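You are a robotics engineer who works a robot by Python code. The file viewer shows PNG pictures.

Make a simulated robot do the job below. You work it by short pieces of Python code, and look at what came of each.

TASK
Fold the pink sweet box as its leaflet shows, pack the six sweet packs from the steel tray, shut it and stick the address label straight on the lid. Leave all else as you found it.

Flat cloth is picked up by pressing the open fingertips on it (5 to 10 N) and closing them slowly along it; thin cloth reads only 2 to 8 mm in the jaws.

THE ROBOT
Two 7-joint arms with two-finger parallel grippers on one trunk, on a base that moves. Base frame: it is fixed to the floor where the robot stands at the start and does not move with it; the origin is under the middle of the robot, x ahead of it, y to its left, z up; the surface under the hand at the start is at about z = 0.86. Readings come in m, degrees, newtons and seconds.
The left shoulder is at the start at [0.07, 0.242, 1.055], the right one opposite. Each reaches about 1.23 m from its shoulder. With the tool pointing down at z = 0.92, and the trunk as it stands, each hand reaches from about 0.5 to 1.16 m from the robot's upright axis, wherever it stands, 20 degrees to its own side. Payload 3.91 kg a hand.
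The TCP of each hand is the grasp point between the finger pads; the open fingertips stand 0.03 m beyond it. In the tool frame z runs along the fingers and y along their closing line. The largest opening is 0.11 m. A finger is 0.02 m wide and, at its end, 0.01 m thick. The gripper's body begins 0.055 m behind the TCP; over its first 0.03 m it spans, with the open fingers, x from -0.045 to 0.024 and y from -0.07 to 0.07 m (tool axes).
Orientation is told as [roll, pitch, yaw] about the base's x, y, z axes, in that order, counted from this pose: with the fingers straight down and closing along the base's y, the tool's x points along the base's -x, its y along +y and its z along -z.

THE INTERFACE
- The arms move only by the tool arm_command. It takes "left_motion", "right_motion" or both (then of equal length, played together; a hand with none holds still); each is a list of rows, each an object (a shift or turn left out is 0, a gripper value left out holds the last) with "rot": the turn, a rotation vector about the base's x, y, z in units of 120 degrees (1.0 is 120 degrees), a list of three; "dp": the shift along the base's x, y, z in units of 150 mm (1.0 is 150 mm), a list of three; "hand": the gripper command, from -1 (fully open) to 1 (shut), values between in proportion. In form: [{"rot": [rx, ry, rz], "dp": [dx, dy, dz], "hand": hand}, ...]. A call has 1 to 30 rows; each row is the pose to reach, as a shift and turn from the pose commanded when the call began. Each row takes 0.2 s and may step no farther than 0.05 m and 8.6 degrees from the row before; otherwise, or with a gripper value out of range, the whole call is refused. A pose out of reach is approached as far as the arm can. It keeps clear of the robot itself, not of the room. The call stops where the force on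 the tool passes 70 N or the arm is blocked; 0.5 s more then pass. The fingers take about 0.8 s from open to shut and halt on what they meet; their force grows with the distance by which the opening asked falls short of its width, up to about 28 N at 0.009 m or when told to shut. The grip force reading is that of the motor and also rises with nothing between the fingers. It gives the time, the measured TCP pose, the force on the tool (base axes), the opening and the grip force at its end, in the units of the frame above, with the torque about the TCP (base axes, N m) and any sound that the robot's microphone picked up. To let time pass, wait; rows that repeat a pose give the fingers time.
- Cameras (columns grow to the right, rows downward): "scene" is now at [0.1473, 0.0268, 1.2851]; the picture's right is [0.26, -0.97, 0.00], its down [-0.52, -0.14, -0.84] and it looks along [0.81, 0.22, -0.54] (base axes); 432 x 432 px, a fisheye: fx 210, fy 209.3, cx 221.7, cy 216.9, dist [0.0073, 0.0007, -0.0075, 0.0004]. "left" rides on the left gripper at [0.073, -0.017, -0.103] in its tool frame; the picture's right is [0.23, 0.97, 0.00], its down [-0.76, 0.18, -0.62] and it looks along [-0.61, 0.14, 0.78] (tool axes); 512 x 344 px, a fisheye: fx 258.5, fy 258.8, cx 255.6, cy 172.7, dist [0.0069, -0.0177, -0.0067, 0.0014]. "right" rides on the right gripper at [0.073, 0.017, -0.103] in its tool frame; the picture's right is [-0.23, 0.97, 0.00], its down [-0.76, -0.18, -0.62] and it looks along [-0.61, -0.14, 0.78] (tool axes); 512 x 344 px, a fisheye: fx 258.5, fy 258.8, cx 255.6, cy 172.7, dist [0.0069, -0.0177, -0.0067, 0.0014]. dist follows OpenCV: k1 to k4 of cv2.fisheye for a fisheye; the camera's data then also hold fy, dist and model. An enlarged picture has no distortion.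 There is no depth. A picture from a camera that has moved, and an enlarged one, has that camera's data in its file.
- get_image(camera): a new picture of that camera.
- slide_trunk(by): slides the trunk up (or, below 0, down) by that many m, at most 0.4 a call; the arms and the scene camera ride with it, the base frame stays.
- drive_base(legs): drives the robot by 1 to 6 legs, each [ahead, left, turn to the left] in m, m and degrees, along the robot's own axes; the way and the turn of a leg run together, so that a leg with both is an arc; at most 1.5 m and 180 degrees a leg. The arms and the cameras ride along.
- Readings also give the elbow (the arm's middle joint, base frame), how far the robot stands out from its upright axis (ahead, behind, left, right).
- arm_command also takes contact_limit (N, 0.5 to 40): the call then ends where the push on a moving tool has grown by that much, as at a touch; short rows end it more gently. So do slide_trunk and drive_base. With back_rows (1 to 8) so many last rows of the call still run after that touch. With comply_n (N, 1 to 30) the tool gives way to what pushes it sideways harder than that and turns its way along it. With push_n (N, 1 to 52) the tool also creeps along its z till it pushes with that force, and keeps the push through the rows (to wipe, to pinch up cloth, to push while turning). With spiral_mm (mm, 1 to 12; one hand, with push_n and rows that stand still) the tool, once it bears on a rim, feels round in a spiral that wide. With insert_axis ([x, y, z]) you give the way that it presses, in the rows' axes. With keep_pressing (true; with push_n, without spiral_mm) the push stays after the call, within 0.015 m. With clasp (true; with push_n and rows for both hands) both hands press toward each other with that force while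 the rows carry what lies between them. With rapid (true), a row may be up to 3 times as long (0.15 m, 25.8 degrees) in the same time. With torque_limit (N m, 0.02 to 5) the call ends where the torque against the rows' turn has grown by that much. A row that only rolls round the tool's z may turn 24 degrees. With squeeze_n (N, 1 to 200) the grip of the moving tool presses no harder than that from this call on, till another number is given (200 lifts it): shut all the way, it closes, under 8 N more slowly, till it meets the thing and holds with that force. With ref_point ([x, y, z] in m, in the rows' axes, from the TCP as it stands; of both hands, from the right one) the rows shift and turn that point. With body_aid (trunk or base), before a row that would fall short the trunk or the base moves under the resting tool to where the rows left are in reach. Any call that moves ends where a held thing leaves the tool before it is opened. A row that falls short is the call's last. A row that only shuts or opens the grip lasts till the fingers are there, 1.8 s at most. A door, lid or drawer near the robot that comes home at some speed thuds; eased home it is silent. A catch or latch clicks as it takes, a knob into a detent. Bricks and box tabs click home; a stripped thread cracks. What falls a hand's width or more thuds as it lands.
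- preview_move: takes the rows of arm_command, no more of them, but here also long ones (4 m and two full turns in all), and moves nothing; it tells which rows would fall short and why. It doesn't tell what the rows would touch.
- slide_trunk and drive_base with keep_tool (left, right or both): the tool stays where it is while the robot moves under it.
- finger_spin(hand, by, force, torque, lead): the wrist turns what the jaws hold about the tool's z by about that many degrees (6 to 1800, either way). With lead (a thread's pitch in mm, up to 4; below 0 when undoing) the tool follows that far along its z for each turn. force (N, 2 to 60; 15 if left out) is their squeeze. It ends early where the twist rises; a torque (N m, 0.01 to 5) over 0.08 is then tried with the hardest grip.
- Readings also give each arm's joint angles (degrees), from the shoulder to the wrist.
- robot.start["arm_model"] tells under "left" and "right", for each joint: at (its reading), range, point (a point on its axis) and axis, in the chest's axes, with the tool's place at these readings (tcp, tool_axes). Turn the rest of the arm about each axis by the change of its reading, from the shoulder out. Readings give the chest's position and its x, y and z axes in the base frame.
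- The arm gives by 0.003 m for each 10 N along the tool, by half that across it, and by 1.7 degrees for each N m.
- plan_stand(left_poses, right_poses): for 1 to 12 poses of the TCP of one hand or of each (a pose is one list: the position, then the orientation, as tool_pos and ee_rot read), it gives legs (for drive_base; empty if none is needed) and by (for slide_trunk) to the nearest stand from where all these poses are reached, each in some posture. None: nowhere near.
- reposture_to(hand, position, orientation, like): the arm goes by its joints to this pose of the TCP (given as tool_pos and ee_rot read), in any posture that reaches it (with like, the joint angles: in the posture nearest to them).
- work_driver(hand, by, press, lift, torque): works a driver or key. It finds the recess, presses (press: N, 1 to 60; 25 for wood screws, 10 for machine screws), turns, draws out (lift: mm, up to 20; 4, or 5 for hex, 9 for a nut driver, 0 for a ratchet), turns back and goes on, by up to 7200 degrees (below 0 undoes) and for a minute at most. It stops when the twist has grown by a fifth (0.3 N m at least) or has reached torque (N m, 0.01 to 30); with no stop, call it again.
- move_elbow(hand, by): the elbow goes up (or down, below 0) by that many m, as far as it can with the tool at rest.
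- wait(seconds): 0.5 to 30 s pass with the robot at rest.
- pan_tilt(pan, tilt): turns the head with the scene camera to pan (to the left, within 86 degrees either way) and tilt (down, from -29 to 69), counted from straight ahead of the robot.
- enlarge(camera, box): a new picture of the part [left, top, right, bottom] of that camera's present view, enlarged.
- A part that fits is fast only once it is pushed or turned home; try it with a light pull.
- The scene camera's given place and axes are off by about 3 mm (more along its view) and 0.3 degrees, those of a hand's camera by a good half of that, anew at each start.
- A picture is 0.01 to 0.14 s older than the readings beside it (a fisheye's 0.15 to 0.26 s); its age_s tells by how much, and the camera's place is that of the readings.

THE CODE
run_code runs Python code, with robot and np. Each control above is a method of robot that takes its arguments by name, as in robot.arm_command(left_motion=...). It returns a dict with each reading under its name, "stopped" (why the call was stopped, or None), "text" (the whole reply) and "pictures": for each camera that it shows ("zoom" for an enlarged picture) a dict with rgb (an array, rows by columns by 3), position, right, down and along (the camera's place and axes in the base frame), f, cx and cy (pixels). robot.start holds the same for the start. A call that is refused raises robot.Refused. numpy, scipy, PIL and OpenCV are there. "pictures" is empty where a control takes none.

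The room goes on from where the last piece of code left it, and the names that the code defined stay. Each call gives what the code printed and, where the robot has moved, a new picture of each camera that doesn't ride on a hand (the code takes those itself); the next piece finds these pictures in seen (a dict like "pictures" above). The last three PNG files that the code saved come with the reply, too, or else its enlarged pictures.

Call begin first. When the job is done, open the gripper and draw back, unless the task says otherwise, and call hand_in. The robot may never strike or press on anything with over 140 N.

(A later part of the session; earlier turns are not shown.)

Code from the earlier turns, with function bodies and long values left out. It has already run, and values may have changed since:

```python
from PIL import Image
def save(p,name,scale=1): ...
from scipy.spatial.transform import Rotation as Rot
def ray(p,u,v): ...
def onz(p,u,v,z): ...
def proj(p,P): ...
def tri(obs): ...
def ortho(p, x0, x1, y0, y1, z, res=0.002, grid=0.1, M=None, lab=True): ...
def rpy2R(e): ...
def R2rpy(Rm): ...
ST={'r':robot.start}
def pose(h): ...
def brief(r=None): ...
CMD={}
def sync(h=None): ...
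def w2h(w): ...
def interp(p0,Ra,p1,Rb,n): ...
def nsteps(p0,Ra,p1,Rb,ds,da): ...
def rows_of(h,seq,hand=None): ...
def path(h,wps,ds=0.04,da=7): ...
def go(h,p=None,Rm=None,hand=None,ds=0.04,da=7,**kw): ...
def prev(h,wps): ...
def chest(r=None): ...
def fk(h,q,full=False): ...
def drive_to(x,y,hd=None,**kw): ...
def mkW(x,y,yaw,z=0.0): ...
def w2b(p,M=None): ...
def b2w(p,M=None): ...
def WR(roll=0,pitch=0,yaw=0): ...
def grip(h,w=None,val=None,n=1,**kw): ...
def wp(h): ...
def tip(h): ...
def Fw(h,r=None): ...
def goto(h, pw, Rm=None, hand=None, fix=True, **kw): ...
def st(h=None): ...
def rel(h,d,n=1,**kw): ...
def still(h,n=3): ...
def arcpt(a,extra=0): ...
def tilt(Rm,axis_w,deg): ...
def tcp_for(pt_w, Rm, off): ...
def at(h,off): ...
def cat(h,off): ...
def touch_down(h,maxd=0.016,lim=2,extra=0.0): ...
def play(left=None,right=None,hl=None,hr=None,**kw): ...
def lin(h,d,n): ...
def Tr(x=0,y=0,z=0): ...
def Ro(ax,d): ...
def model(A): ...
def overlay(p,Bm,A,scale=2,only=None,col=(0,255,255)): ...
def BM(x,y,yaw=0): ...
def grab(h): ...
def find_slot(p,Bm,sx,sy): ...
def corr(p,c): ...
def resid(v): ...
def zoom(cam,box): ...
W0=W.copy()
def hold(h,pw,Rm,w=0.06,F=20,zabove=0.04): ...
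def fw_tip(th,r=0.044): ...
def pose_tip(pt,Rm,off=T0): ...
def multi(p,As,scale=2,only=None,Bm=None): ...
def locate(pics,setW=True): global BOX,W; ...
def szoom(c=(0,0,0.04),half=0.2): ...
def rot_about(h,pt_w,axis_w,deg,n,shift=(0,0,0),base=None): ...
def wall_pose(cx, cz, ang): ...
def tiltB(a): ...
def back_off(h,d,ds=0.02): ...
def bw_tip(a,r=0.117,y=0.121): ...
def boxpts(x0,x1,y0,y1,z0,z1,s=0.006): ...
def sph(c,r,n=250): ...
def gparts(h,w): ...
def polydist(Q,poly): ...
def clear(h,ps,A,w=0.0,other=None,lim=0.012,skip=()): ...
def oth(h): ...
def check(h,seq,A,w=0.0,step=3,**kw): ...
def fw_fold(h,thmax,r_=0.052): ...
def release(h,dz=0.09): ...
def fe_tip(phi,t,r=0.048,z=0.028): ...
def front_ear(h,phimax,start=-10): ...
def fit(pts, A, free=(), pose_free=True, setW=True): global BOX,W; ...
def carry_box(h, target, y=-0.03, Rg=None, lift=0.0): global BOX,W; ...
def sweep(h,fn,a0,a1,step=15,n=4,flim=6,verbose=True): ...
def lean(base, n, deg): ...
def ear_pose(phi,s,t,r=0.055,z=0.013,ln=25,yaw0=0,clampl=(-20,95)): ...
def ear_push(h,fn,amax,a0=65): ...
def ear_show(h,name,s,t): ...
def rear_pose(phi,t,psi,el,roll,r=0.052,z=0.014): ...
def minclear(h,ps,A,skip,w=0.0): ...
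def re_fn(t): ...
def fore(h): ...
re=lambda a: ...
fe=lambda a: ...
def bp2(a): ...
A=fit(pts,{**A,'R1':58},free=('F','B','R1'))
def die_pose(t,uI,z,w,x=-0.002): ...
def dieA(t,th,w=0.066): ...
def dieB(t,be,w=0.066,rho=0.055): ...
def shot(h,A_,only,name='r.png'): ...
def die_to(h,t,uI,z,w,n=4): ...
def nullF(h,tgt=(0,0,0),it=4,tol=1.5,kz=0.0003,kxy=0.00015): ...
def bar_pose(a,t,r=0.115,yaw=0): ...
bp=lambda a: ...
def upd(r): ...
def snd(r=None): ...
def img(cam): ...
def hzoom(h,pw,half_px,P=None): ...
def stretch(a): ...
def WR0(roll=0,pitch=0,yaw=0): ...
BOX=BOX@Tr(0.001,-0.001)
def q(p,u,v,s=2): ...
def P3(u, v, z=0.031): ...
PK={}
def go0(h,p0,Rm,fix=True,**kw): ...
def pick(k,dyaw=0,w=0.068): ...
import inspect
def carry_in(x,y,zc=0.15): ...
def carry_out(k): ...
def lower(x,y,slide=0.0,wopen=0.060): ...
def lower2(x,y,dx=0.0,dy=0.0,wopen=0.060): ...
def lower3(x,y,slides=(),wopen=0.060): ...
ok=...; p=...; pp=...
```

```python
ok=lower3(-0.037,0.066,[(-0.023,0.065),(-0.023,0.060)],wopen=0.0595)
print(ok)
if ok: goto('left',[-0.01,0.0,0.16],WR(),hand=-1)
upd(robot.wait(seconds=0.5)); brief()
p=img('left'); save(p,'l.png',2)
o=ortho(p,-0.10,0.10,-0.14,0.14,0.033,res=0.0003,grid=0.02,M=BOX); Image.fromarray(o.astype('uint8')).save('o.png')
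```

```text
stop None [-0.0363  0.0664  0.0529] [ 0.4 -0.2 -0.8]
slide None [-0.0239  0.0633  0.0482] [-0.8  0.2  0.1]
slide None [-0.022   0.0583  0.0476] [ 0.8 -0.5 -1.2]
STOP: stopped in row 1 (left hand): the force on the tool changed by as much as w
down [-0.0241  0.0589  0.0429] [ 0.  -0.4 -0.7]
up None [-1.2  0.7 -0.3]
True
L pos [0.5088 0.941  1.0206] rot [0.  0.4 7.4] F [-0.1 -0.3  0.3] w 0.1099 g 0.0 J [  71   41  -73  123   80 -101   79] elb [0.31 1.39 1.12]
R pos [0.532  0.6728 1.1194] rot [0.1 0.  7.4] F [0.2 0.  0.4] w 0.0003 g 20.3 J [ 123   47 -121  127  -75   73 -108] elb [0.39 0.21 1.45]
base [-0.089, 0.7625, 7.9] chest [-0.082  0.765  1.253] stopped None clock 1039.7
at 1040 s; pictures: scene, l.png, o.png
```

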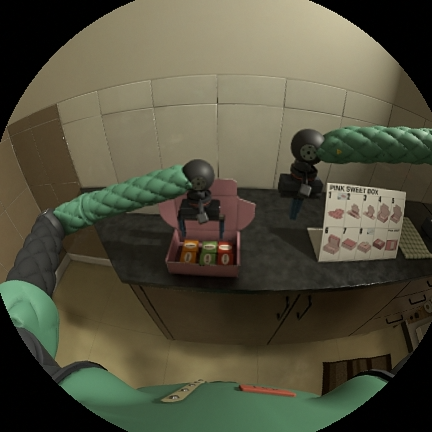

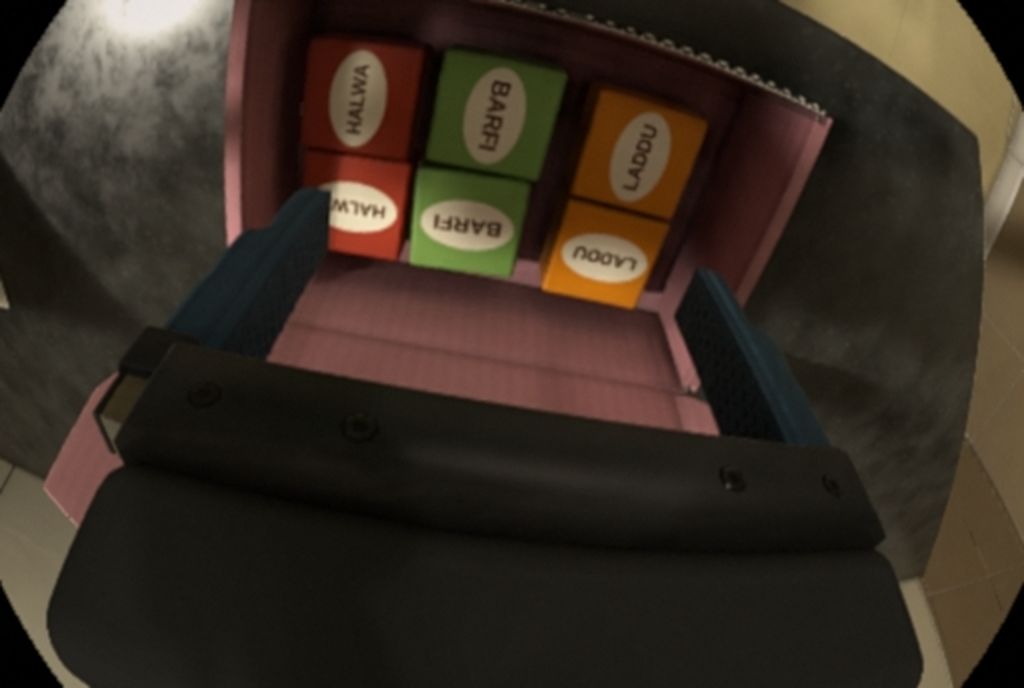

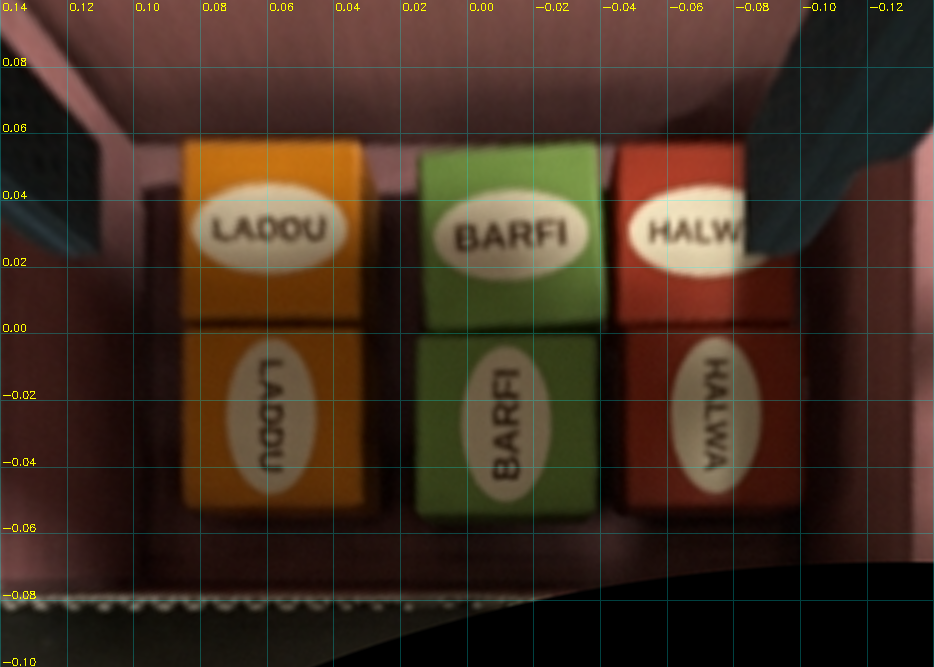

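```python
goto('left',[-0.03,0.25,0.26],WR())
drive_to(-0.26,0.80,7.9) if False else None
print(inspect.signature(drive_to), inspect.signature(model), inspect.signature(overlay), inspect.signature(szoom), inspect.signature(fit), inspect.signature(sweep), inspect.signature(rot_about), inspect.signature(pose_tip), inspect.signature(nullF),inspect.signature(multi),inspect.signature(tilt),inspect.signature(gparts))
m=model(A)
for k in ('lid','wL','wR','tk','B','R2','R3','F'):
    print(k, m[k] if not isinstance(m[k],tuple) else [np.round(x,4).tolist() for x in m[k]])
print(BOX)
```

```text
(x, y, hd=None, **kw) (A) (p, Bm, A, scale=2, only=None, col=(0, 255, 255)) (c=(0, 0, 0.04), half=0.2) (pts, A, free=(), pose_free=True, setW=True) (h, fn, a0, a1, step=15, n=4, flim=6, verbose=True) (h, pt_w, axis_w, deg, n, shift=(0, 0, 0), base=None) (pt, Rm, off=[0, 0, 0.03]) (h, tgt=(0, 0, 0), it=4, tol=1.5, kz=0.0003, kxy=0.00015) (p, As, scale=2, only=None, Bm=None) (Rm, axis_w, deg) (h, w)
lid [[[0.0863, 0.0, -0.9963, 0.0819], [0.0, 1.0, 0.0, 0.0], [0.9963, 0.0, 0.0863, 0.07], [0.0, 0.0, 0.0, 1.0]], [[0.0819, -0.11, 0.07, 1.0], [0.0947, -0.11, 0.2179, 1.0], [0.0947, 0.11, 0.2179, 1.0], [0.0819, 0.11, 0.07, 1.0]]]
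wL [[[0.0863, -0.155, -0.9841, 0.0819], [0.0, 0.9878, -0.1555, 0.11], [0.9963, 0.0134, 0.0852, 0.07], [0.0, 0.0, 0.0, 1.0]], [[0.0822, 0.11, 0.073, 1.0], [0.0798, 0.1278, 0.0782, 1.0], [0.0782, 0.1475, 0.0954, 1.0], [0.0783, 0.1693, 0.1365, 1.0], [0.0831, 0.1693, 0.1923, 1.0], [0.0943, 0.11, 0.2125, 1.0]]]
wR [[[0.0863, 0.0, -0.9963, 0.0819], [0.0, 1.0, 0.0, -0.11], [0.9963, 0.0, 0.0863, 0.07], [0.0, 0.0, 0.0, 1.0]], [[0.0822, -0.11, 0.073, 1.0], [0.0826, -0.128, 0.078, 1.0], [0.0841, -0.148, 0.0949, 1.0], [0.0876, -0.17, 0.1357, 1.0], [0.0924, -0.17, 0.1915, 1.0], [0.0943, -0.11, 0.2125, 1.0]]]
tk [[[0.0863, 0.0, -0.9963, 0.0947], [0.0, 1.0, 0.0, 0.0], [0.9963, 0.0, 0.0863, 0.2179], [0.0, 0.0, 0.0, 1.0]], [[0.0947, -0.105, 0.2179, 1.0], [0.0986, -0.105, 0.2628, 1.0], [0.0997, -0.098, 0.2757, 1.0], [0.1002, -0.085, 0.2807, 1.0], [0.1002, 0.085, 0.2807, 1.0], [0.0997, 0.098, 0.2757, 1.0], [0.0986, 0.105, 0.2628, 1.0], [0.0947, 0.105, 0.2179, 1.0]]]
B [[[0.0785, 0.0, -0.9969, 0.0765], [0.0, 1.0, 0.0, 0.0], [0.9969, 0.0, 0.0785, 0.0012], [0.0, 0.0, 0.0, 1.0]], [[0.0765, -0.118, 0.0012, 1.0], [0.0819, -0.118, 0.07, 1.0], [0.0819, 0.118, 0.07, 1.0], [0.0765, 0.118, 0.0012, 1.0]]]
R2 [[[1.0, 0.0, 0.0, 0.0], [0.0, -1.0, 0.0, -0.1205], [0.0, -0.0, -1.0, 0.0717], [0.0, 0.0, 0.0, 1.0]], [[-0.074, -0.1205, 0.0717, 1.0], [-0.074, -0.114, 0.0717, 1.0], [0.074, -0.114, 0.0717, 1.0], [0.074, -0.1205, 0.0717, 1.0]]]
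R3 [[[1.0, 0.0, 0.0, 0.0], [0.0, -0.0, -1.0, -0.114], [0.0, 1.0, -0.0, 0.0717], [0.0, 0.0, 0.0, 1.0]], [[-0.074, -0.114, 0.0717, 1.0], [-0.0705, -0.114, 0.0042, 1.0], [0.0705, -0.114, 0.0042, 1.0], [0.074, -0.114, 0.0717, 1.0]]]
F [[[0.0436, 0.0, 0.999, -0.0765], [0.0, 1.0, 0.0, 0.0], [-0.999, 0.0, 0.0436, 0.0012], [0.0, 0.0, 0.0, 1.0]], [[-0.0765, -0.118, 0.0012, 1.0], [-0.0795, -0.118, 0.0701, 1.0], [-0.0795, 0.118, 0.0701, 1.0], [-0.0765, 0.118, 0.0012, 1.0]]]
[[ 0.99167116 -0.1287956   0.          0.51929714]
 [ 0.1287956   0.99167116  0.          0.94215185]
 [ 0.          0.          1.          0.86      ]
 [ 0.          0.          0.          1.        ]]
at 1043 s; pictures: scene
```

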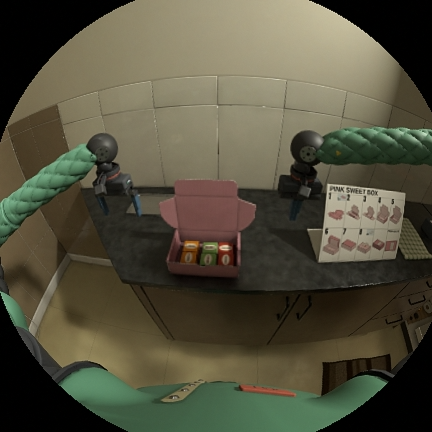

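```python
upd(robot.wait(seconds=0.5))
pz=szoom((0.03,0,0.13),0.2)
def ov(p,name,A_=None,only=None,scale=2):
    im=overlay(p,BOX,A if A_ is None else A_,scale,only)
    (im if hasattr(im,'save') else Image.fromarray(np.asarray(im).astype('uint8'))).save(name)
ov(pz,'z.png',only=('lid','wL','wR','tk','F','R2','L2'),scale=3)
pl=img('left'); ov(pl,'l.png',only=('lid','wL','wR','tk','F','R2','L2'))
pr=img('right'); ov(pr,'r.png',only=('lid','wL','wR','tk','F','R2','L2'))
```

```text
at 1044 s; pictures: scene, z.png, l.png, r.png
```

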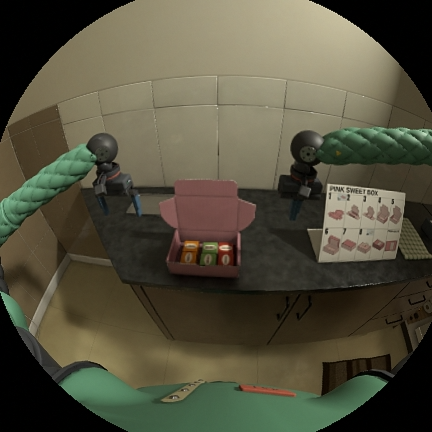

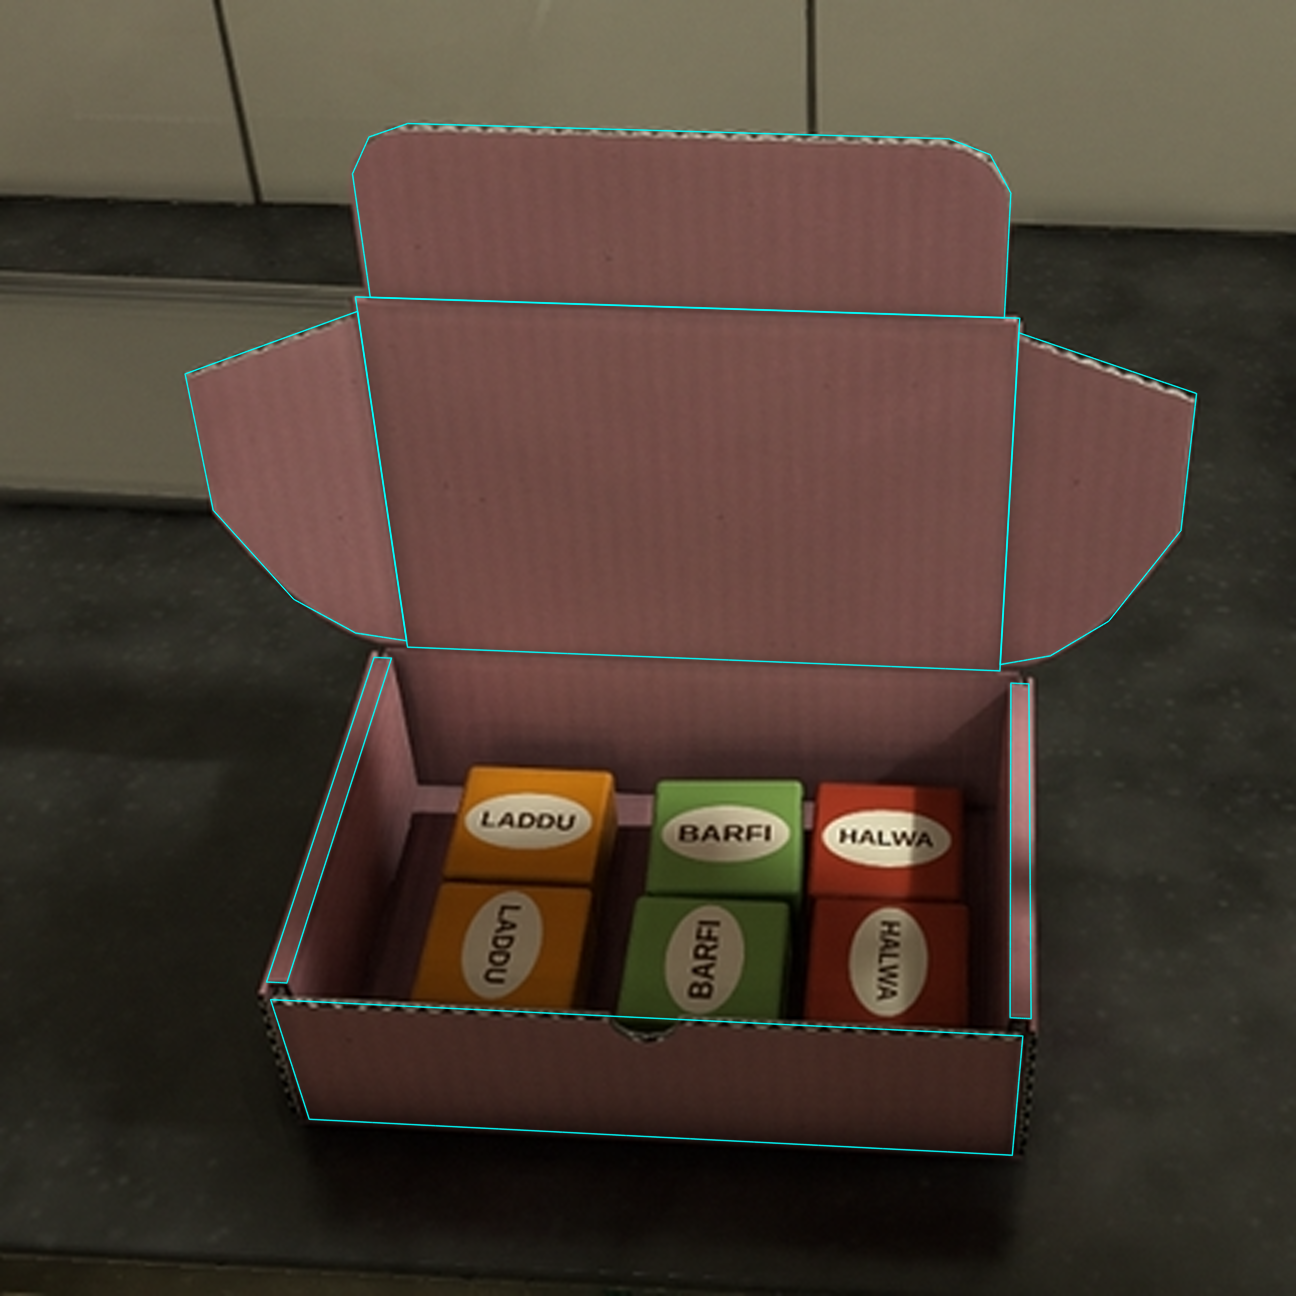

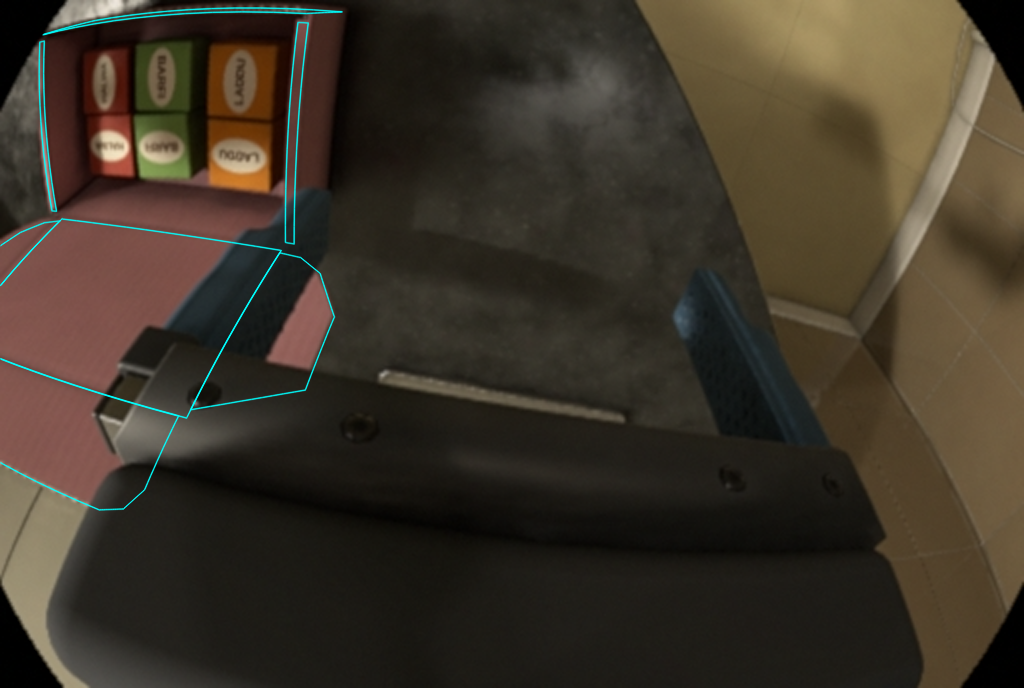

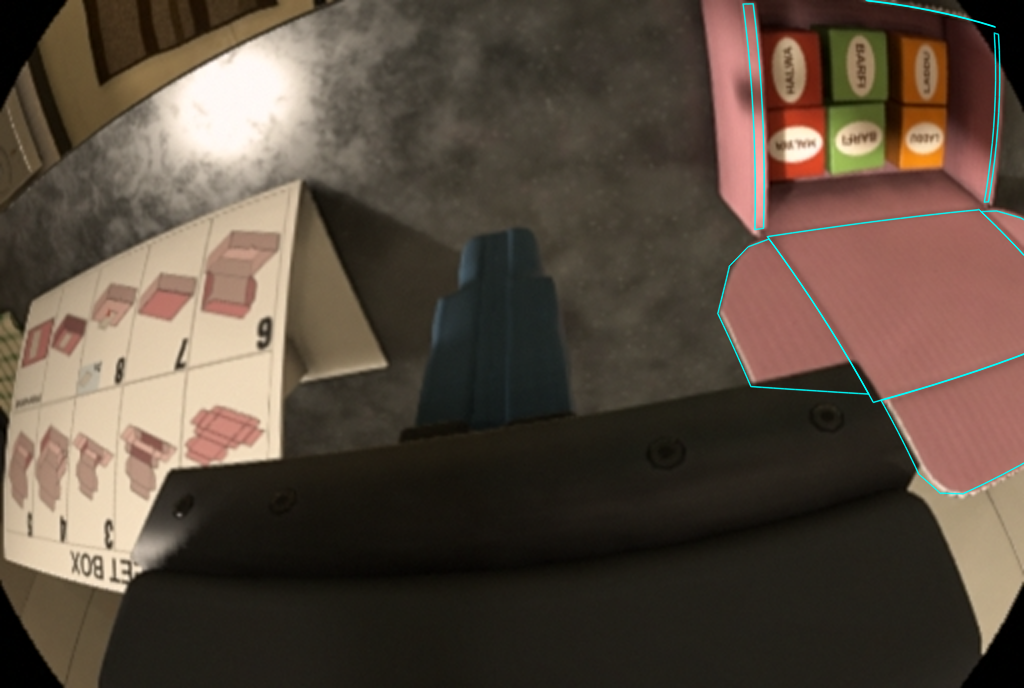

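```python
def Aw(**kw):
    a=dict(A); a.update(kw); return a
def tuck_pose(A_,sg=1,back=0.0,yoff=0.0,r=0.018):
    T=model(A_)['tk'][0]; ex,ey_,ez=T[:3,0],T[:3,1],T[:3,2]
    z=-ex; y=sg*ez; x=np.cross(y,z)
    p=T[:3,3]+ex*(r+0.03+back)+ey_*yoff
    return w2b(p), BOX[:3,:3]@np.column_stack([x,y,z])
def wing_pose(side,A_,cam='out',al=25,back=0.0,s0=0.102,d0=0.028,off=0.0):
    T=model(A_)['w'+side][0]; es=T[:3,0]; ed=T[:3,1]*(1 if side=='L' else -1); en=T[:3,2]
    a=np.radians(al); u=np.cos(a)*es+np.sin(a)*ed; v=-np.sin(a)*es+np.cos(a)*ed
    z=-u; x=v if cam=='out' else -v; y=np.cross(z,x)
    p=T[:3,3]+es*s0+ed*d0+u*(0.03+back)+en*off
    return w2b(p), BOX[:3,:3]@np.column_stack([x,y,z])
for cam in ('out','lid'):
  for al in (25,32):
    for (wa,ld,tk) in ((0,0,58),(45,0,58),(93,0,58),(93,30,58),(93,55,58),(93,55,50)):
        a=Aw(wL=wa,wR=wa,lid=ld,tk=tk,B=85.5 if ld==0 else 90)
        print(cam,al,wa,ld,tk,clear('left',wing_pose('L',a,cam,al),a,w=0.003,skip=('wL',)),clear('right',wing_pose('R',a,cam,al),a,w=0.003,skip=('wR',)))
for tk in (0,50,100):
    a=Aw(tk=tk); print(tk,clear('left',tuck_pose(a),a,w=0.003,skip=('tk',)), np.round(BOX[:3,:3].T@tuck_pose(a)[1],2).tolist())
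```

```text
out 25 0 0 58 [] []
out 25 45 0 58 [] []
out 25 93 0 58 [('f+', 'tk', 10), ('f-', 'tk', 2), ('body', 'tk', 1)] [('f+', 'tk', 2), ('f-', 'tk', 10), ('body', 'tk', 1)]
out 25 93 30 58 [('f+', 'tk', 10), ('f-', 'tk', 2), ('body', 'tk', 1)] [('f+', 'tk', 2), ('f-', 'tk', 10), ('body', 'tk', 1)]
out 25 93 55 58 [('f+', 'tk', 10), ('f-', 'tk', 2), ('body', 'tk', 1)] [('f+', 'tk', 2), ('f-', 'tk', 10), ('body', 'tk', 1)]
out 25 93 55 50 [('f-', 'tk', 9), ('body', 'tk', 1)] [('f+', 'tk', 9), ('body', 'tk', 1)]
out 32 0 0 58 [] []
out 32 45 0 58 [] []
out 32 93 0 58 [('f-', 'tk', 11), ('body', 'tk', 3)] [('f+', 'tk', 11), ('body', 'tk', 3)]
out 32 93 30 58 [('f-', 'tk', 11), ('body', 'tk', 3)] [('f+', 'tk', 11), ('body', 'tk', 3)]
out 32 93 55 58 [('f-', 'tk', 11), ('body', 'tk', 3)] [('f+', 'tk', 11), ('body', 'tk', 3)]
out 32 93 55 50 [('body', 'tk', 1)] [('body', 'tk', 1)]
lid 25 0 0 58 [] []
lid 25 45 0 58 [] []
lid 25 93 0 58 [('f+', 'tk', 2), ('f-', 'tk', 10), ('body', 'tk', 1)] [('f+', 'tk', 10), ('f-', 'tk', 2), ('body', 'tk', 1)]
lid 25 93 30 58 [('f+', 'tk', 2), ('f-', 'tk', 10), ('body', 'tk', 1)] [('f+', 'tk', 10), ('f-', 'tk', 2), ('body', 'tk', 1)]
lid 25 93 55 58 [('f+', 'tk', 2), ('f-', 'tk', 10), ('body', 'tk', 1)] [('f+', 'tk', 10), ('f-', 'tk', 2), ('body', 'tk', 1)]
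lid 25 93 55 50 [('f+', 'tk', 9), ('body', 'tk', 1)] [('f-', 'tk', 9), ('body', 'tk', 1)]
lid 32 0 0 58 [] []
lid 32 45 0 58 [] []
lid 32 93 0 58 [('f+', 'tk', 11), ('body', 'tk', 3)] [('f-', 'tk', 11), ('body', 'tk', 3)]
lid 32 93 30 58 [('f+', 'tk', 11), ('body', 'tk', 3)] [('f-', 'tk', 11), ('body', 'tk', 3)]
lid 32 93 55 58 [('f+', 'tk', 11), ('body', 'tk', 3)] [('f-', 'tk', 11), ('body', 'tk', 3)]
lid 32 93 55 50 [('body', 'tk', 1)] [('body', 'tk', 1)]
0 [] [[-0.0, -1.0, -0.09], [-1.0, 0.0, 0.0], [0.0, 0.09, -1.0]]
50 [] [[-0.0, -0.71, 0.71], [-1.0, 0.0, -0.0], [0.0, -0.71, -0.71]]
100 [] [[-0.0, 0.09, 1.0], [-1.0, 0.0, 0.0], [0.0, -1.0, 0.09]]
at 1044 s; pictures: none, as the robot has not moved
```

```python
drive_to(-0.26,0.76,7.9)
sync('left'); sync('right'); brief()
for (al,s0,d0) in ((35,0.105,0.033),(38,0.104,0.034),(40,0.104,0.036)):
    for tk in (50,58,66):
        a=Aw(wL=93,wR=93,tk=tk); print(al,tk,clear('left',wing_pose('L',a,'out',al,s0=s0,d0=d0),a,w=0.003,skip=('wL',),lim=0.02))
for sg in (-1,1):
    wps=[tuck_pose(Aw(tk=0),sg,back=0.08)]+[tuck_pose(Aw(tk=t),sg) for t in (0,25,50,75,100)]+[tuck_pose(Aw(tk=60),sg),tuck_pose(Aw(tk=60),sg,back=0.07)]
    print('tuck left',sg,prev('left',wps))
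WP=dict(al=38,s0=0.104,d0=0.034)
for h,side in (('left','L'),('right','R')):
    for cam in ('out','lid'):
        wps=[wing_pose(side,Aw(wL=0,wR=0),cam,back=0.06,**WP)]+[wing_pose(side,Aw(wL=w_,wR=w_),cam,**WP) for w_ in (0,30,60,93)]+[wing_pose(side,Aw(wL=93,wR=93,lid=l_),cam,**WP) for l_ in (15,30,45,55)]+[wing_pose(side,Aw(wL=93,wR=93,lid=55),cam,back=0.05,**WP)]
        print(h,cam,prev(h,wps))
```

```text
L pos [0.2814 1.1841 1.124 ] rot [ 0.1 -0.5  7.6] F [-0.5  0.1  0.3] w 0.1099 g 0.1 J [  74   69  -63  127   91 -102   57] elb [-0.07  1.53  1.21]
R pos [0.3578 0.6744 1.1215] rot [-0.1  0.1  7.6] F [-1.2 -0.4 -0.2] w 0.0003 g 20.3 J [ 123   47 -121  127  -76   72 -108] elb [0.23 0.21 1.46]
base [-0.2618, 0.7607, 7.6] chest [-0.256  0.766  1.258] stopped None clock 1045.4
35 50 [('body', 'tk', 9)]
35 58 [('f-', 'tk', 17), ('body', 'tk', 8)]
35 66 [('f+', 'tk', 16), ('f-', 'tk', 10), ('body', 'tk', 12)]
38 50 [('body', 'tk', 15)]
38 58 [('body', 'tk', 10)]
38 66 [('f+', 'tk', 20), ('f-', 'tk', 15), ('body', 'tk', 13)]
40 50 [('body', 'tk', 20)]
40 58 [('body', 'tk', 15)]
40 66 [('f-', 'tk', 19), ('body', 'tk', 15)]
tuck left -1 every row is in reach
tuck left 1 every row is in reach
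left out every row is in reach
left lid every row is in reach
right out right hand would fall short: row 1, 2, 3, 4, 8, 9, 10 (row 1: joint 7 at its end (1 is at the shoulder); short by 0.125 m and 39.0 degrees; another posture of the arm reaches the last pose; with body_aid the robot looks for a place from which the rows are in reach)
right lid right hand would fall short: row 5, 6, 7, 8, 9, 10 (row 5: joint 7 at its end (1 is at the shoulder); short by 0.011 m and 120.0 degrees; another posture of the arm reaches the last pose; with body_aid the robot looks for a place from which the rows are in reach)
at 1045 s; pictures: scene
```

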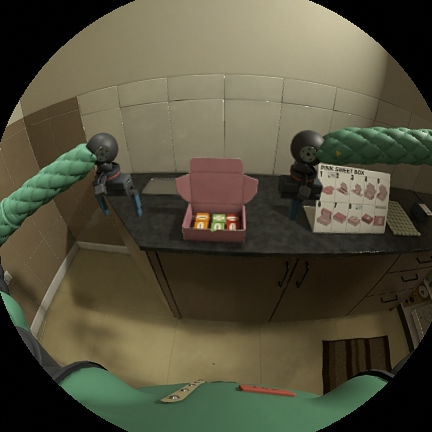

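```python
am=robot.start['arm_model']
print(am['right']); print(am['left'])
print({k:(v if k not in('pictures','text') else '') for k,v in ST['r'].items()})
```

```text
{'at': [91.79, 31.1, -64.58, 100.92, -83.4, 115.27, -108.42], 'range': [[-66.0, 170.0], [-23.0, 147.0], [-147.0, 147.0], [2.0, 144.0], [-164.0, 164.0], [-115.0, 115.0], [-172.0, 172.0]], 'point': [[0.0611, -0.159, 0.0008], [0.0611, -0.2456, 0.0005], [0.1999, -0.3294, 0.0058], [0.5405, -0.4963, 0.0348], [0.6194, -0.3729, 0.1087], [0.7141, -0.0824, 0.2565], [0.715, -0.0821, 0.2015]], 'axis': [[0.0, -1.0, -0.0029], [0.0397, 0.0029, -0.9992], [0.8556, -0.5165, 0.0325], [-0.2574, -0.3701, 0.8926], [0.2789, 0.856, 0.4353], [-0.9486, 0.3161, -0.0137], [0.016, 0.0046, -0.9999]], 'slides': [False, False, False, False, False, False, False], 'tcp': [0.7171, -0.0815, 0.0665], 'tool_axes': [[-0.9999, 0.0, -0.016], [0.0, 1.0, 0.0046], [0.016, 0.0046, -0.9999]]}
{'at': [124.06, 79.16, -92.97, 110.72, 107.59, -115.61, 35.39], 'range': [[-66.0, 170.0], [-23.0, 147.0], [-147.0, 147.0], [2.0, 144.0], [-164.0, 164.0], [-115.0, 115.0], [-172.0, 172.0]], 'point': [[0.0611, 0.1528, 0.0017], [0.0611, 0.2394, 0.002], [0.0862, 0.3987, 0.0197], [0.176, 0.7634, 0.0803], [0.3087, 0.7112, 0.1613], [0.5559, 0.5331, 0.311], [0.5567, 0.5334, 0.256]], 'axis': [[0.0, -1.0, -0.0029], [-0.5671, -0.0024, 0.8237], [-0.1549, -0.9818, -0.1096], [0.5245, 0.0122, -0.8514], [-0.7282, 0.5245, -0.4411], [-0.579, -0.8152, -0.0135], [-0.0159, -0.0053, 0.9999]], 'slides': [False, False, False, False, False, False, False], 'tcp': [0.5589, 0.5341, 0.121], 'tool_axes': [[-0.9999, -0.0001, -0.0159], [-0.0001, 1.0, 0.0053], [0.0159, 0.0053, -0.9999]]}
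{'stopped': None, 'text': '', 'clock': 1045.4, 'left_tool_pos': [0.2814, 1.1841, 1.124], 'left_ee_rot': [0.1, -0.5, 7.6], 'left_contact_force': [-0.5, 0.1, 0.3], 'left_ft_torque': [0.0, 0.01, 0.01], 'left_width': 0.1099, 'left_grip_force': 0.1, 'left_joint angles': [73.6, 68.6, -63.4, 127.4, 91.3, -102.2, 57.2], 'left_elbow': [-0.071, 1.5317, 1.2093], 'right_tool_pos': [0.3578, 0.6744, 1.1215], 'right_ee_rot': [-0.1, 0.1, 7.6], 'right_contact_force': [-1.2, -0.4, -0.2], 'right_ft_torque': [-0.03, 0.02, -0.02], 'right_width': 0.0003, 'right_grip_force': 20.3, 'right_joint angles': [123.1, 46.9, -121.2, 126.7, -75.6, 72.5, -108.3], 'right_elbow': [0.2251, 0.2108, 1.4591], 'trunk travel left (down, up)': [-0.703, 0.237], 'robot x, y, heading': [-0.2618, 0.7607, 7.6], 'stands out': [0.662, 0.27, 0.826, 0.707], 'chest position': [-0.2557, 0.7664, 1.2579], 'chest axes': [[0.9911, 0.1333, -0.0064], [-0.1333, 0.9911, -0.0013], [0.0061, 0.0022, 1.0]], 'head pan, tilt': [3.0, 40.0], 'pictures': ''}
at 1045 s; pictures: none, as the robot has not moved
```

```python
from scipy.optimize import least_squares
def chest():
    r=ST['r']; C=np.eye(4); C[:3,:3]=np.array(r['chest axes']).T; C[:3,3]=r['chest position']; return C
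def FK(h,qd,C=None):
    m=am[h]; C=chest() if C is None else C
    T=np.eye(4); pts=[]
    for i in range(7):
        p=np.array(m['point'][i]); ax=np.array(m['axis'][i]); ax=ax/np.linalg.norm(ax)
        pts.append((C@T@np.append(p,1))[:3])
        R_=Rot.from_rotvec(ax*np.radians(qd[i]-m['at'][i])).as_matrix()
        S=np.eye(4); S[:3,:3]=R_; S[:3,3]=p-R_@p; T=T@S
    E=np.eye(4); E[:3,:3]=np.array(m['tool_axes']).T; E[:3,3]=m['tcp']
    E=C@T@E
    return E[:3,3],E[:3,:3],np.array(pts)
def J(h): return np.array(ST['r'][h+'_joint angles'])
def IK(h,ps,q0,C=None,wq=0.0005,lim=True):
    rg=np.array(am[h]['range'])
    def f(q_):
        p,R_,_=FK(h,q_,C)
        return np.r_[(p-ps[0])*10,Rot.from_matrix(R_@ps[1].T).as_rotvec()*2,(q_-q0)*wq]
    s=least_squares(f,np.clip(q0,rg[:,0]+0.1,rg[:,1]-0.1),bounds=(rg[:,0],rg[:,1]) if lim else (-np.inf,np.inf))
    return s.x,np.linalg.norm(s.fun[:3])/10,np.degrees(np.linalg.norm(s.fun[3:6])/2)
for h in ('left','right'): print(FK(h,J(h))[0].round(4),pose(h)[0], FK(h,J(h))[2][[3,5]].round(3))
def wingseq(side,cam):
    return [wing_pose(side,Aw(wL=0,wR=0),cam,back=0.06,**WP)]+[wing_pose(side,Aw(wL=w_,wR=w_),cam,**WP) for w_ in (0,30,60,93)]+[wing_pose(side,Aw(wL=93,wR=93,lid=l_),cam,**WP) for l_ in (15,30,45,55)]
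for h,side in (('left','L'),('right','R')):
  for cam in ('out','lid'):
    for q0 in ([80,50,-75,115,90,-80,70],[80,50,-75,115,-90,80,-110],[80,50,-75,115,90,-80,-110],[80,50,-75,115,-90,80,70]):
        seq=wingseq(side,cam); qq=np.array(q0,float); out=[]
        for ps in seq:
            qq,e,ea=IK(h,ps,qq); out.append((qq.round().astype(int).tolist(),round(e*1000),round(ea)))
        if max(o[1] for o in out)<4 and max(o[2] for o in out)<2:
            print(h,cam,q0); [print('   ',out[i][0],b2w(FK(h,out[i][0])[2][3]).round(2),b2w(FK(h,out[i][0])[2][5]).round(2)) for i in (1,3,4,6,8)]
```

```text
[0.2737 1.1806 1.1317] [0.2814 1.1841 1.124 ] [[-0.071  1.529  1.212]
 [ 0.271  1.179  1.322]]
[0.3515 0.6711 1.1284] [0.3578 0.6744 1.1215] [[0.223 0.206 1.457]
 [0.35  0.67  1.318]]
left out [80, 50, -75, 115, 90, -80, 70]
    [67, 42, -59, 80, 105, -85, -55] [-0.34  0.51  0.25] [0.1  0.28 0.34]
    [63, 48, -58, 105, 66, -72, 21] [-0.38  0.55  0.24] [-0.04  0.2   0.36]
    [64, 41, -60, 108, 45, -90, 58] [-0.34  0.5   0.23] [-0.06  0.1   0.37]
    [52, 47, -63, 123, 8, -76, 72] [-0.41  0.54  0.17] [-0.19  0.1   0.25]
    [40, 48, -67, 122, -32, -68, 89] [-0.47  0.55  0.11] [-0.24  0.1   0.11]
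left out [80, 50, -75, 115, 90, -80, -110]
    [76, 45, -74, 80, 114, -78, -58] [-0.33  0.52  0.31] [0.1  0.28 0.34]
    [76, 51, -76, 105, 71, -63, 25] [-0.37  0.56  0.32] [-0.04  0.19  0.36]
    [76, 45, -77, 108, 52, -82, 65] [-0.33  0.52  0.31] [-0.06  0.11  0.36]
    [66, 50, -80, 123, 10, -75, 83] [-0.39  0.56  0.25] [-0.19  0.1   0.25]
    [55, 50, -84, 122, -30, -74, 99] [-0.42  0.56  0.19] [-0.24  0.1   0.12]
right out [80, 50, -75, 115, 90, -80, 70]
    [70, 33, -63, 81, 101, -79, -45] [-0.28 -0.58  0.25] [ 0.11 -0.28  0.35]
    [66, 35, -63, 104, 58, -77, 32] [-0.3  -0.6   0.23] [-0.04 -0.19  0.36]
    [67, 27, -65, 104, 41, -96, 66] [-0.26 -0.53  0.22] [-0.07 -0.1   0.36]
    [60, 33, -74, 118, 5, -87, 78] [-0.31 -0.58  0.17] [-0.19 -0.1   0.25]
    [54, 34, -83, 117, -31, -83, 91] [-0.35 -0.59  0.13] [-0.24 -0.1   0.12]
right out [80, 50, -75, 115, 90, -80, -110]
    [77, 35, -75, 81, 109, -72, -47] [-0.27 -0.6   0.3 ] [ 0.11 -0.28  0.35]
    [77, 38, -77, 104, 63, -68, 37] [-0.29 -0.62  0.31] [-0.04 -0.19  0.36]
    [78, 30, -79, 104, 49, -88, 73] [-0.25 -0.56  0.3 ] [-0.07 -0.09  0.36]
    [71, 34, -87, 118, 10, -86, 89] [-0.28 -0.59  0.25] [-0.19 -0.1   0.24]
    [66, 34, -96, 117, -26, -88, 100] [-0.3  -0.59  0.2 ] [-0.23 -0.1   0.12]
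at 1045 s; pictures: none, as the robot has not moved
```

```python
def eul(Rm):
    R0=np.diag([-1.,1,-1])
    return Rot.from_matrix(Rm@R0.T).as_euler('xyz',degrees=True)
print(eul(pose('right')[1]))
tg=(w2b([-0.15,-0.25,0.28]),WR(0,0,15))
qq,e,ea=IK('right',tg,np.array([85,45,-80,120,90,-92,60.])); print(qq.round(),e,ea)
q0=J('right')
for t in np.linspace(0,1,9):
    p_,R_,pts=FK('right',q0+(qq-q0)*t); print(b2w(p_).round(2),b2w(pts[5]).round(2),b2w(pts[3]).round(2))
r=robot.reposture_to(hand='right',position=tg[0].tolist(),orientation=eul(tg[1]).tolist(),like=qq.tolist()); upd(r); sync('right'); sync('left'); brief()
```

```text
[-0.1  0.1  7.6]
[ 88.  49. -80. 120.  94. -99.  56.] 2.9077380590432345e-06 0.0014963493991188436
[-0.2  -0.25  0.27] [-0.2  -0.25  0.46] [-0.39 -0.69  0.6 ]
[-0.23 -0.14  0.3 ] [-0.2  -0.24  0.46] [-0.38 -0.69  0.57]
[-0.21 -0.07  0.36] [-0.19 -0.23  0.46] [-0.37 -0.69  0.55]
[-0.16 -0.04  0.43] [-0.19 -0.23  0.46] [-0.36 -0.69  0.52]
[-0.09 -0.06  0.45] [-0.18 -0.23  0.46] [-0.35 -0.7   0.5 ]
[-0.03 -0.11  0.42] [-0.17 -0.23  0.47] [-0.35 -0.7   0.47]
[-0.03 -0.16  0.36] [-0.17 -0.23  0.47] [-0.35 -0.7   0.45]
[-0.07 -0.21  0.3 ] [-0.16 -0.24  0.47] [-0.34 -0.7   0.42]
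[-0.15 -0.25  0.28] [-0.15 -0.25  0.47] [-0.35 -0.7   0.39]
L pos [0.2834 1.1849 1.1228] rot [ 0.1 -0.3  7.6] F [ 0.  -0.1 -0.3] w 0.1099 g 0.0 J [  72   69  -62  127   91 -102   57] elb [-0.07  1.53  1.21]
R pos [0.4021 0.6747 1.1404] rot [-0.1 -0.1 22.6] F [ 0.3 -0.1 -0.7] w 0.0003 g 20.3 J [  86   50  -77  121   93 -100   57] elb [0.26 0.19 1.25]
base [-0.2614, 0.7607, 7.6] chest [-0.253  0.767  1.262] stopped None clock 1050.9
at 1051 s; pictures: scene
```

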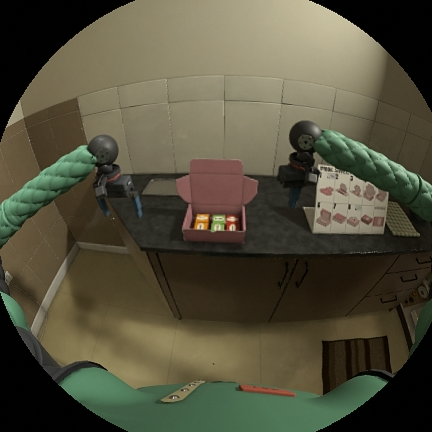

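```python
for h,side in (('right','R'),):
    print(prev(h,wingseq(side,'out')))
tp=tuck_pose(Aw(tk=0),-1,back=0.075)
go('left',w2b([-0.06,0.10,0.37]),tp[1],hand=w2h(0.03))
goto('left',b2w(tp[0]),tp[1])
upd(robot.wait(seconds=0.5)); brief()
pz=szoom((0.03,0,0.17),0.22); ov(pz,'z.png',only=('lid','wL','wR','tk','F','R2','L2'),scale=2)
pl=img('left'); ov(pl,'l.png',only=('lid','wL','wR','tk','F','R2','L2'))
```

```text
every row is in reach
L pos [0.6238 0.9554 1.2011] rot [ -5.1   0.1 -82.8] F [-1.1  0.7 -0.2] w 0.0303 g 0.0 J [  95   25  -83   76   95 -102  -38] elb [0.25 1.27 1.31]
R pos [0.4031 0.6727 1.1399] rot [ 0.  -0.2 22.5] F [ 0.9  0.1 -1.3] w 0.0003 g 20.1 J [ 86  50 -77 122  92 -99  57] elb [0.27 0.19 1.25]
base [-0.2614, 0.7607, 7.5] chest [-0.25   0.764  1.268] stopped None clock 1058.3
at 1058 s; pictures: scene, z.png, l.png
```

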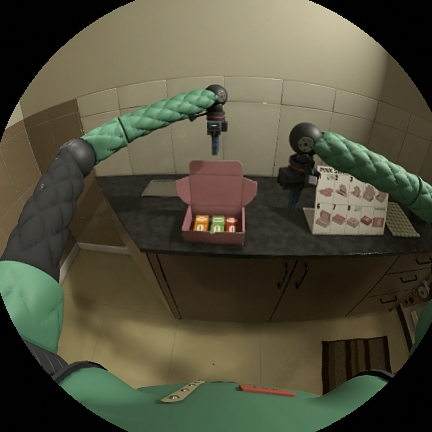

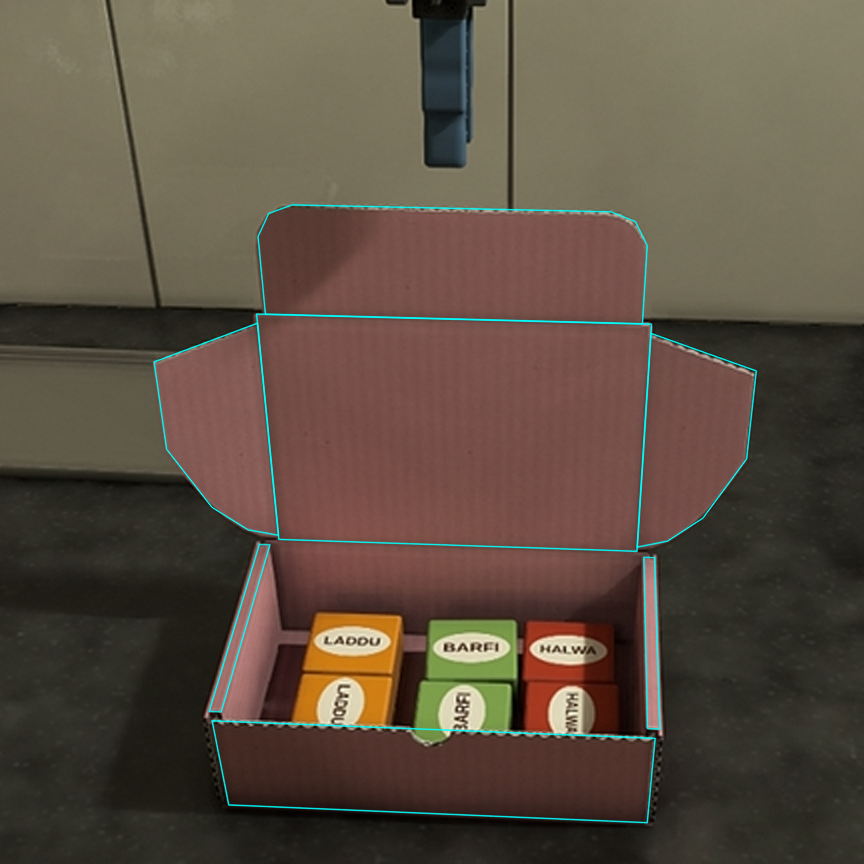

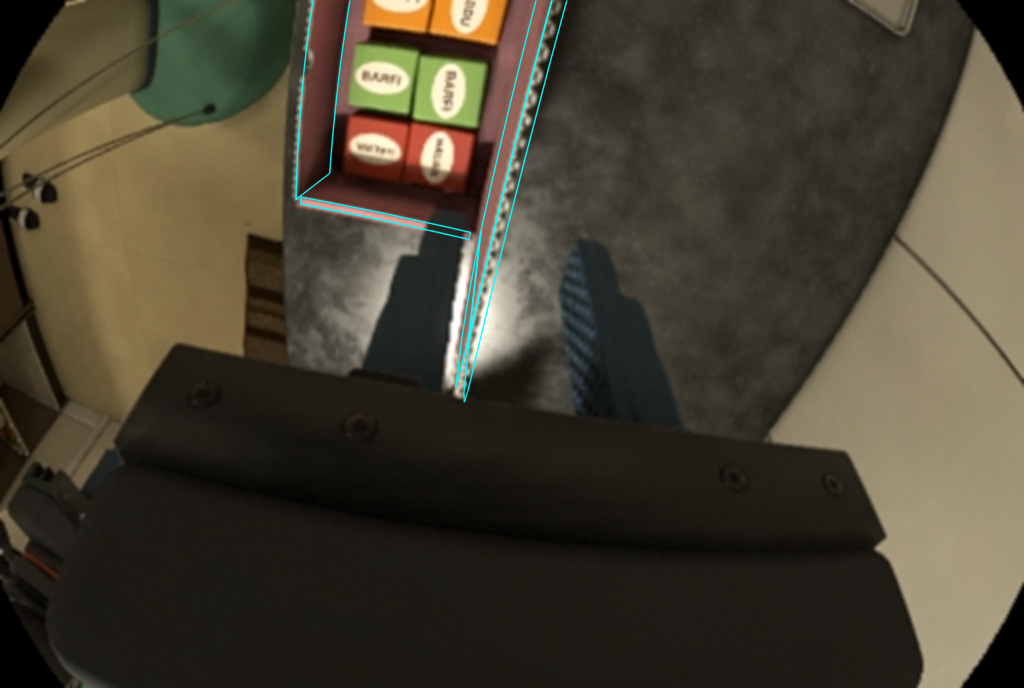

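```python
def Tq(h): return BOX[:3,:3].T@np.array(ST['r'][h+'_ft_torque'])
A['lid']=0.5
tp=tuck_pose(Aw(tk=0),-1)
go('left',tp[0],tp[1],contact_limit=3); print(ST['r']['stopped'])
goto('left',b2w(tp[0]),tp[1])
grip('left',val=1,n=2,squeeze_n=200); still('left',3) if False else upd(robot.wait(seconds=0.5))
print('w',ST['r']['left_width'],ST['r']['left_grip_force'],Fw('left').round(1),Tq('left').round(2))
for t in (10,20,30,45):
    tp=tuck_pose(Aw(tk=t),-1); go('left',tp[0],tp[1]); upd(robot.wait(seconds=0.5))
    print(t,ST['r']['left_width'],Fw('left').round(1),Tq('left').round(2),((pose('left')[0]-tp[0])*1000).round(1))
    if np.linalg.norm(Fw('left'))>14: break
pz=szoom((0.03,0,0.15),0.2); ov(pz,'z.png',Aw(tk=t),only=('lid','wL','wR','tk','F','R2','L2'),scale=2)
pr=img('right'); ov(pr,'r.png',Aw(tk=t),only=('lid','wL','wR','tk','F','R2','L2'))
```

```text
None
w 0.0022 28.0 [0.3 0.1 1.2] [-0.01  0.04 -0.03]
10 0.0022 [-1.1  0.7  2.5] [0.12 0.19 0.03] [0.3 1.1 0.1]
20 0.0022 [-0.9 -0.2  1.3] [0.76 0.26 0.15] [-0.2 -0.5  0.3]
30 0.0022 [-1.2 -1.   4.9] [-0.11  0.22 -0.02] [0.2 1.  0.3]
45 0.0022 [-0.5  0.4  3.3] [-0.32  0.15 -0.19] [-1.   1.7  0.5]
at 1072 s; pictures: scene, z.png, r.png
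```

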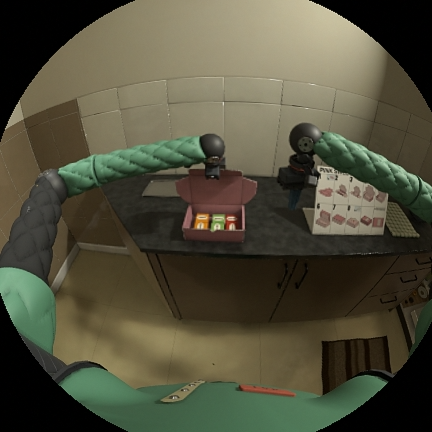

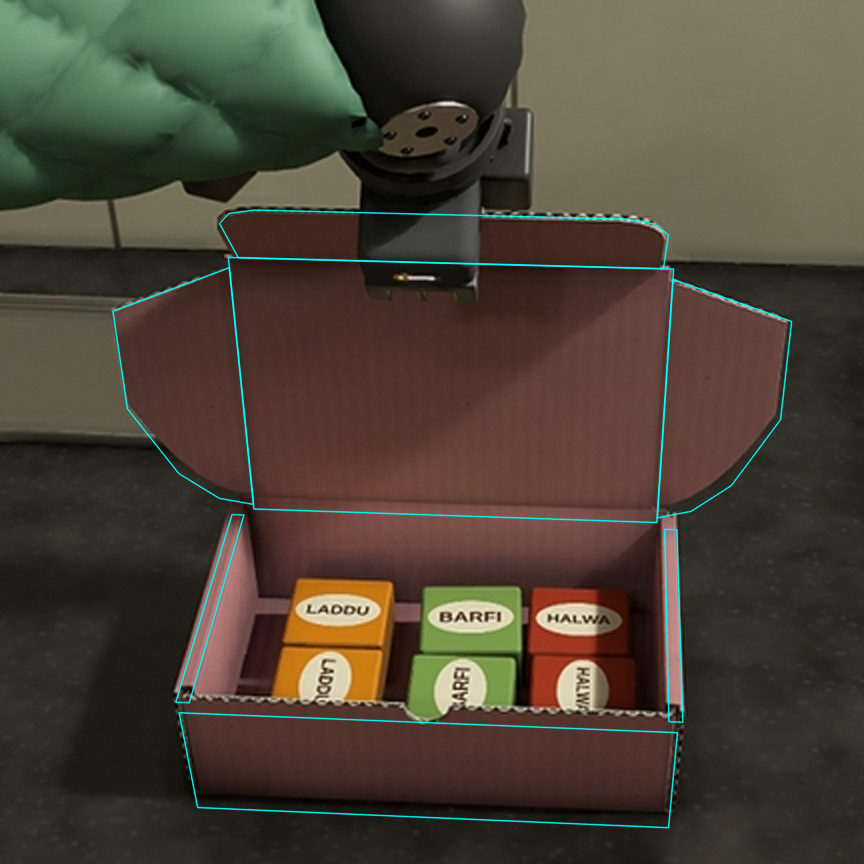

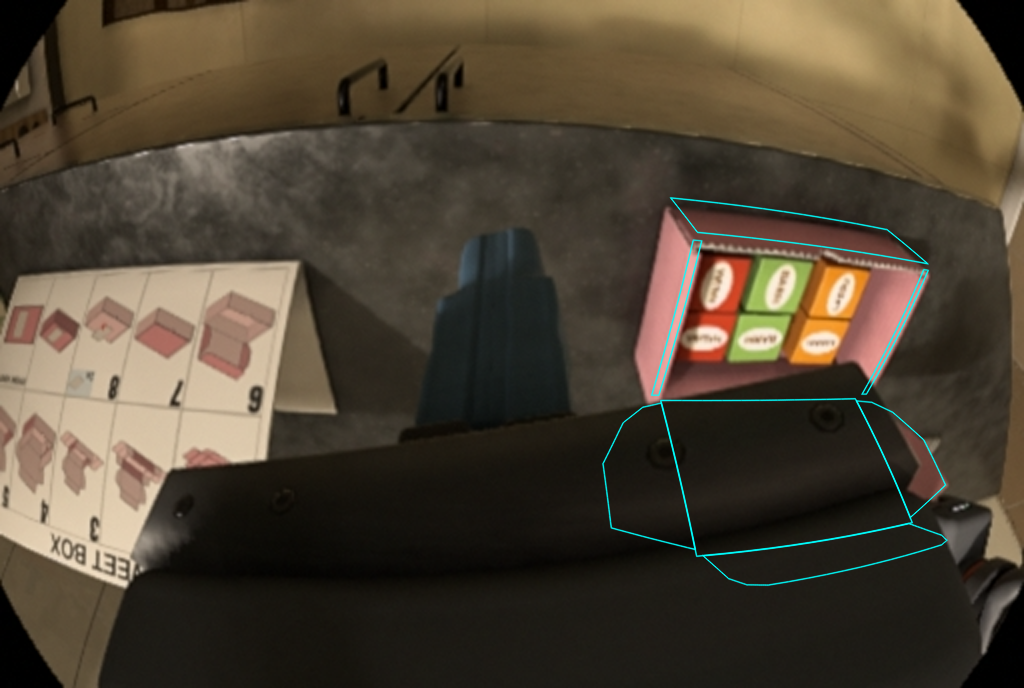

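```python
dz=np.array([0,0,-0.0006])
for t in (55,65,75):
    tp=tuck_pose(Aw(tk=t),-1); go('left',tp[0]+dz,tp[1]); upd(robot.wait(seconds=0.5))
    print(t,ST['r']['left_width'],Fw('left').round(1),Tq('left').round(2),((pose('left')[0]-tp[0])*1000).round(1))
    if np.linalg.norm(Fw('left'))>16: break
pz=szoom((0.03,0,0.15),0.2); ov(pz,'z.png',Aw(tk=t),only=('lid','wL','wR','tk','F','R2','L2'),scale=2)
pl=img('left'); ov(pl,'l.png',Aw(tk=t),only=('lid','wL','wR','tk','F','R2','L2'))
```

```text
55 0.0022 [-1.7 -1.1  2.2] [0.08 0.16 0.18] [-0.8  0.5  1.4]
65 0.0022 [-0.8  0.2  3.8] [0.2  0.04 0.4 ] [0.7 1.2 1.1]
75 0.0022 [-1.4 -0.1  4. ] [-0.06  0.04 -0.14] [-0.7  0.1  0.9]
at 1076 s; pictures: scene, z.png, l.png
```

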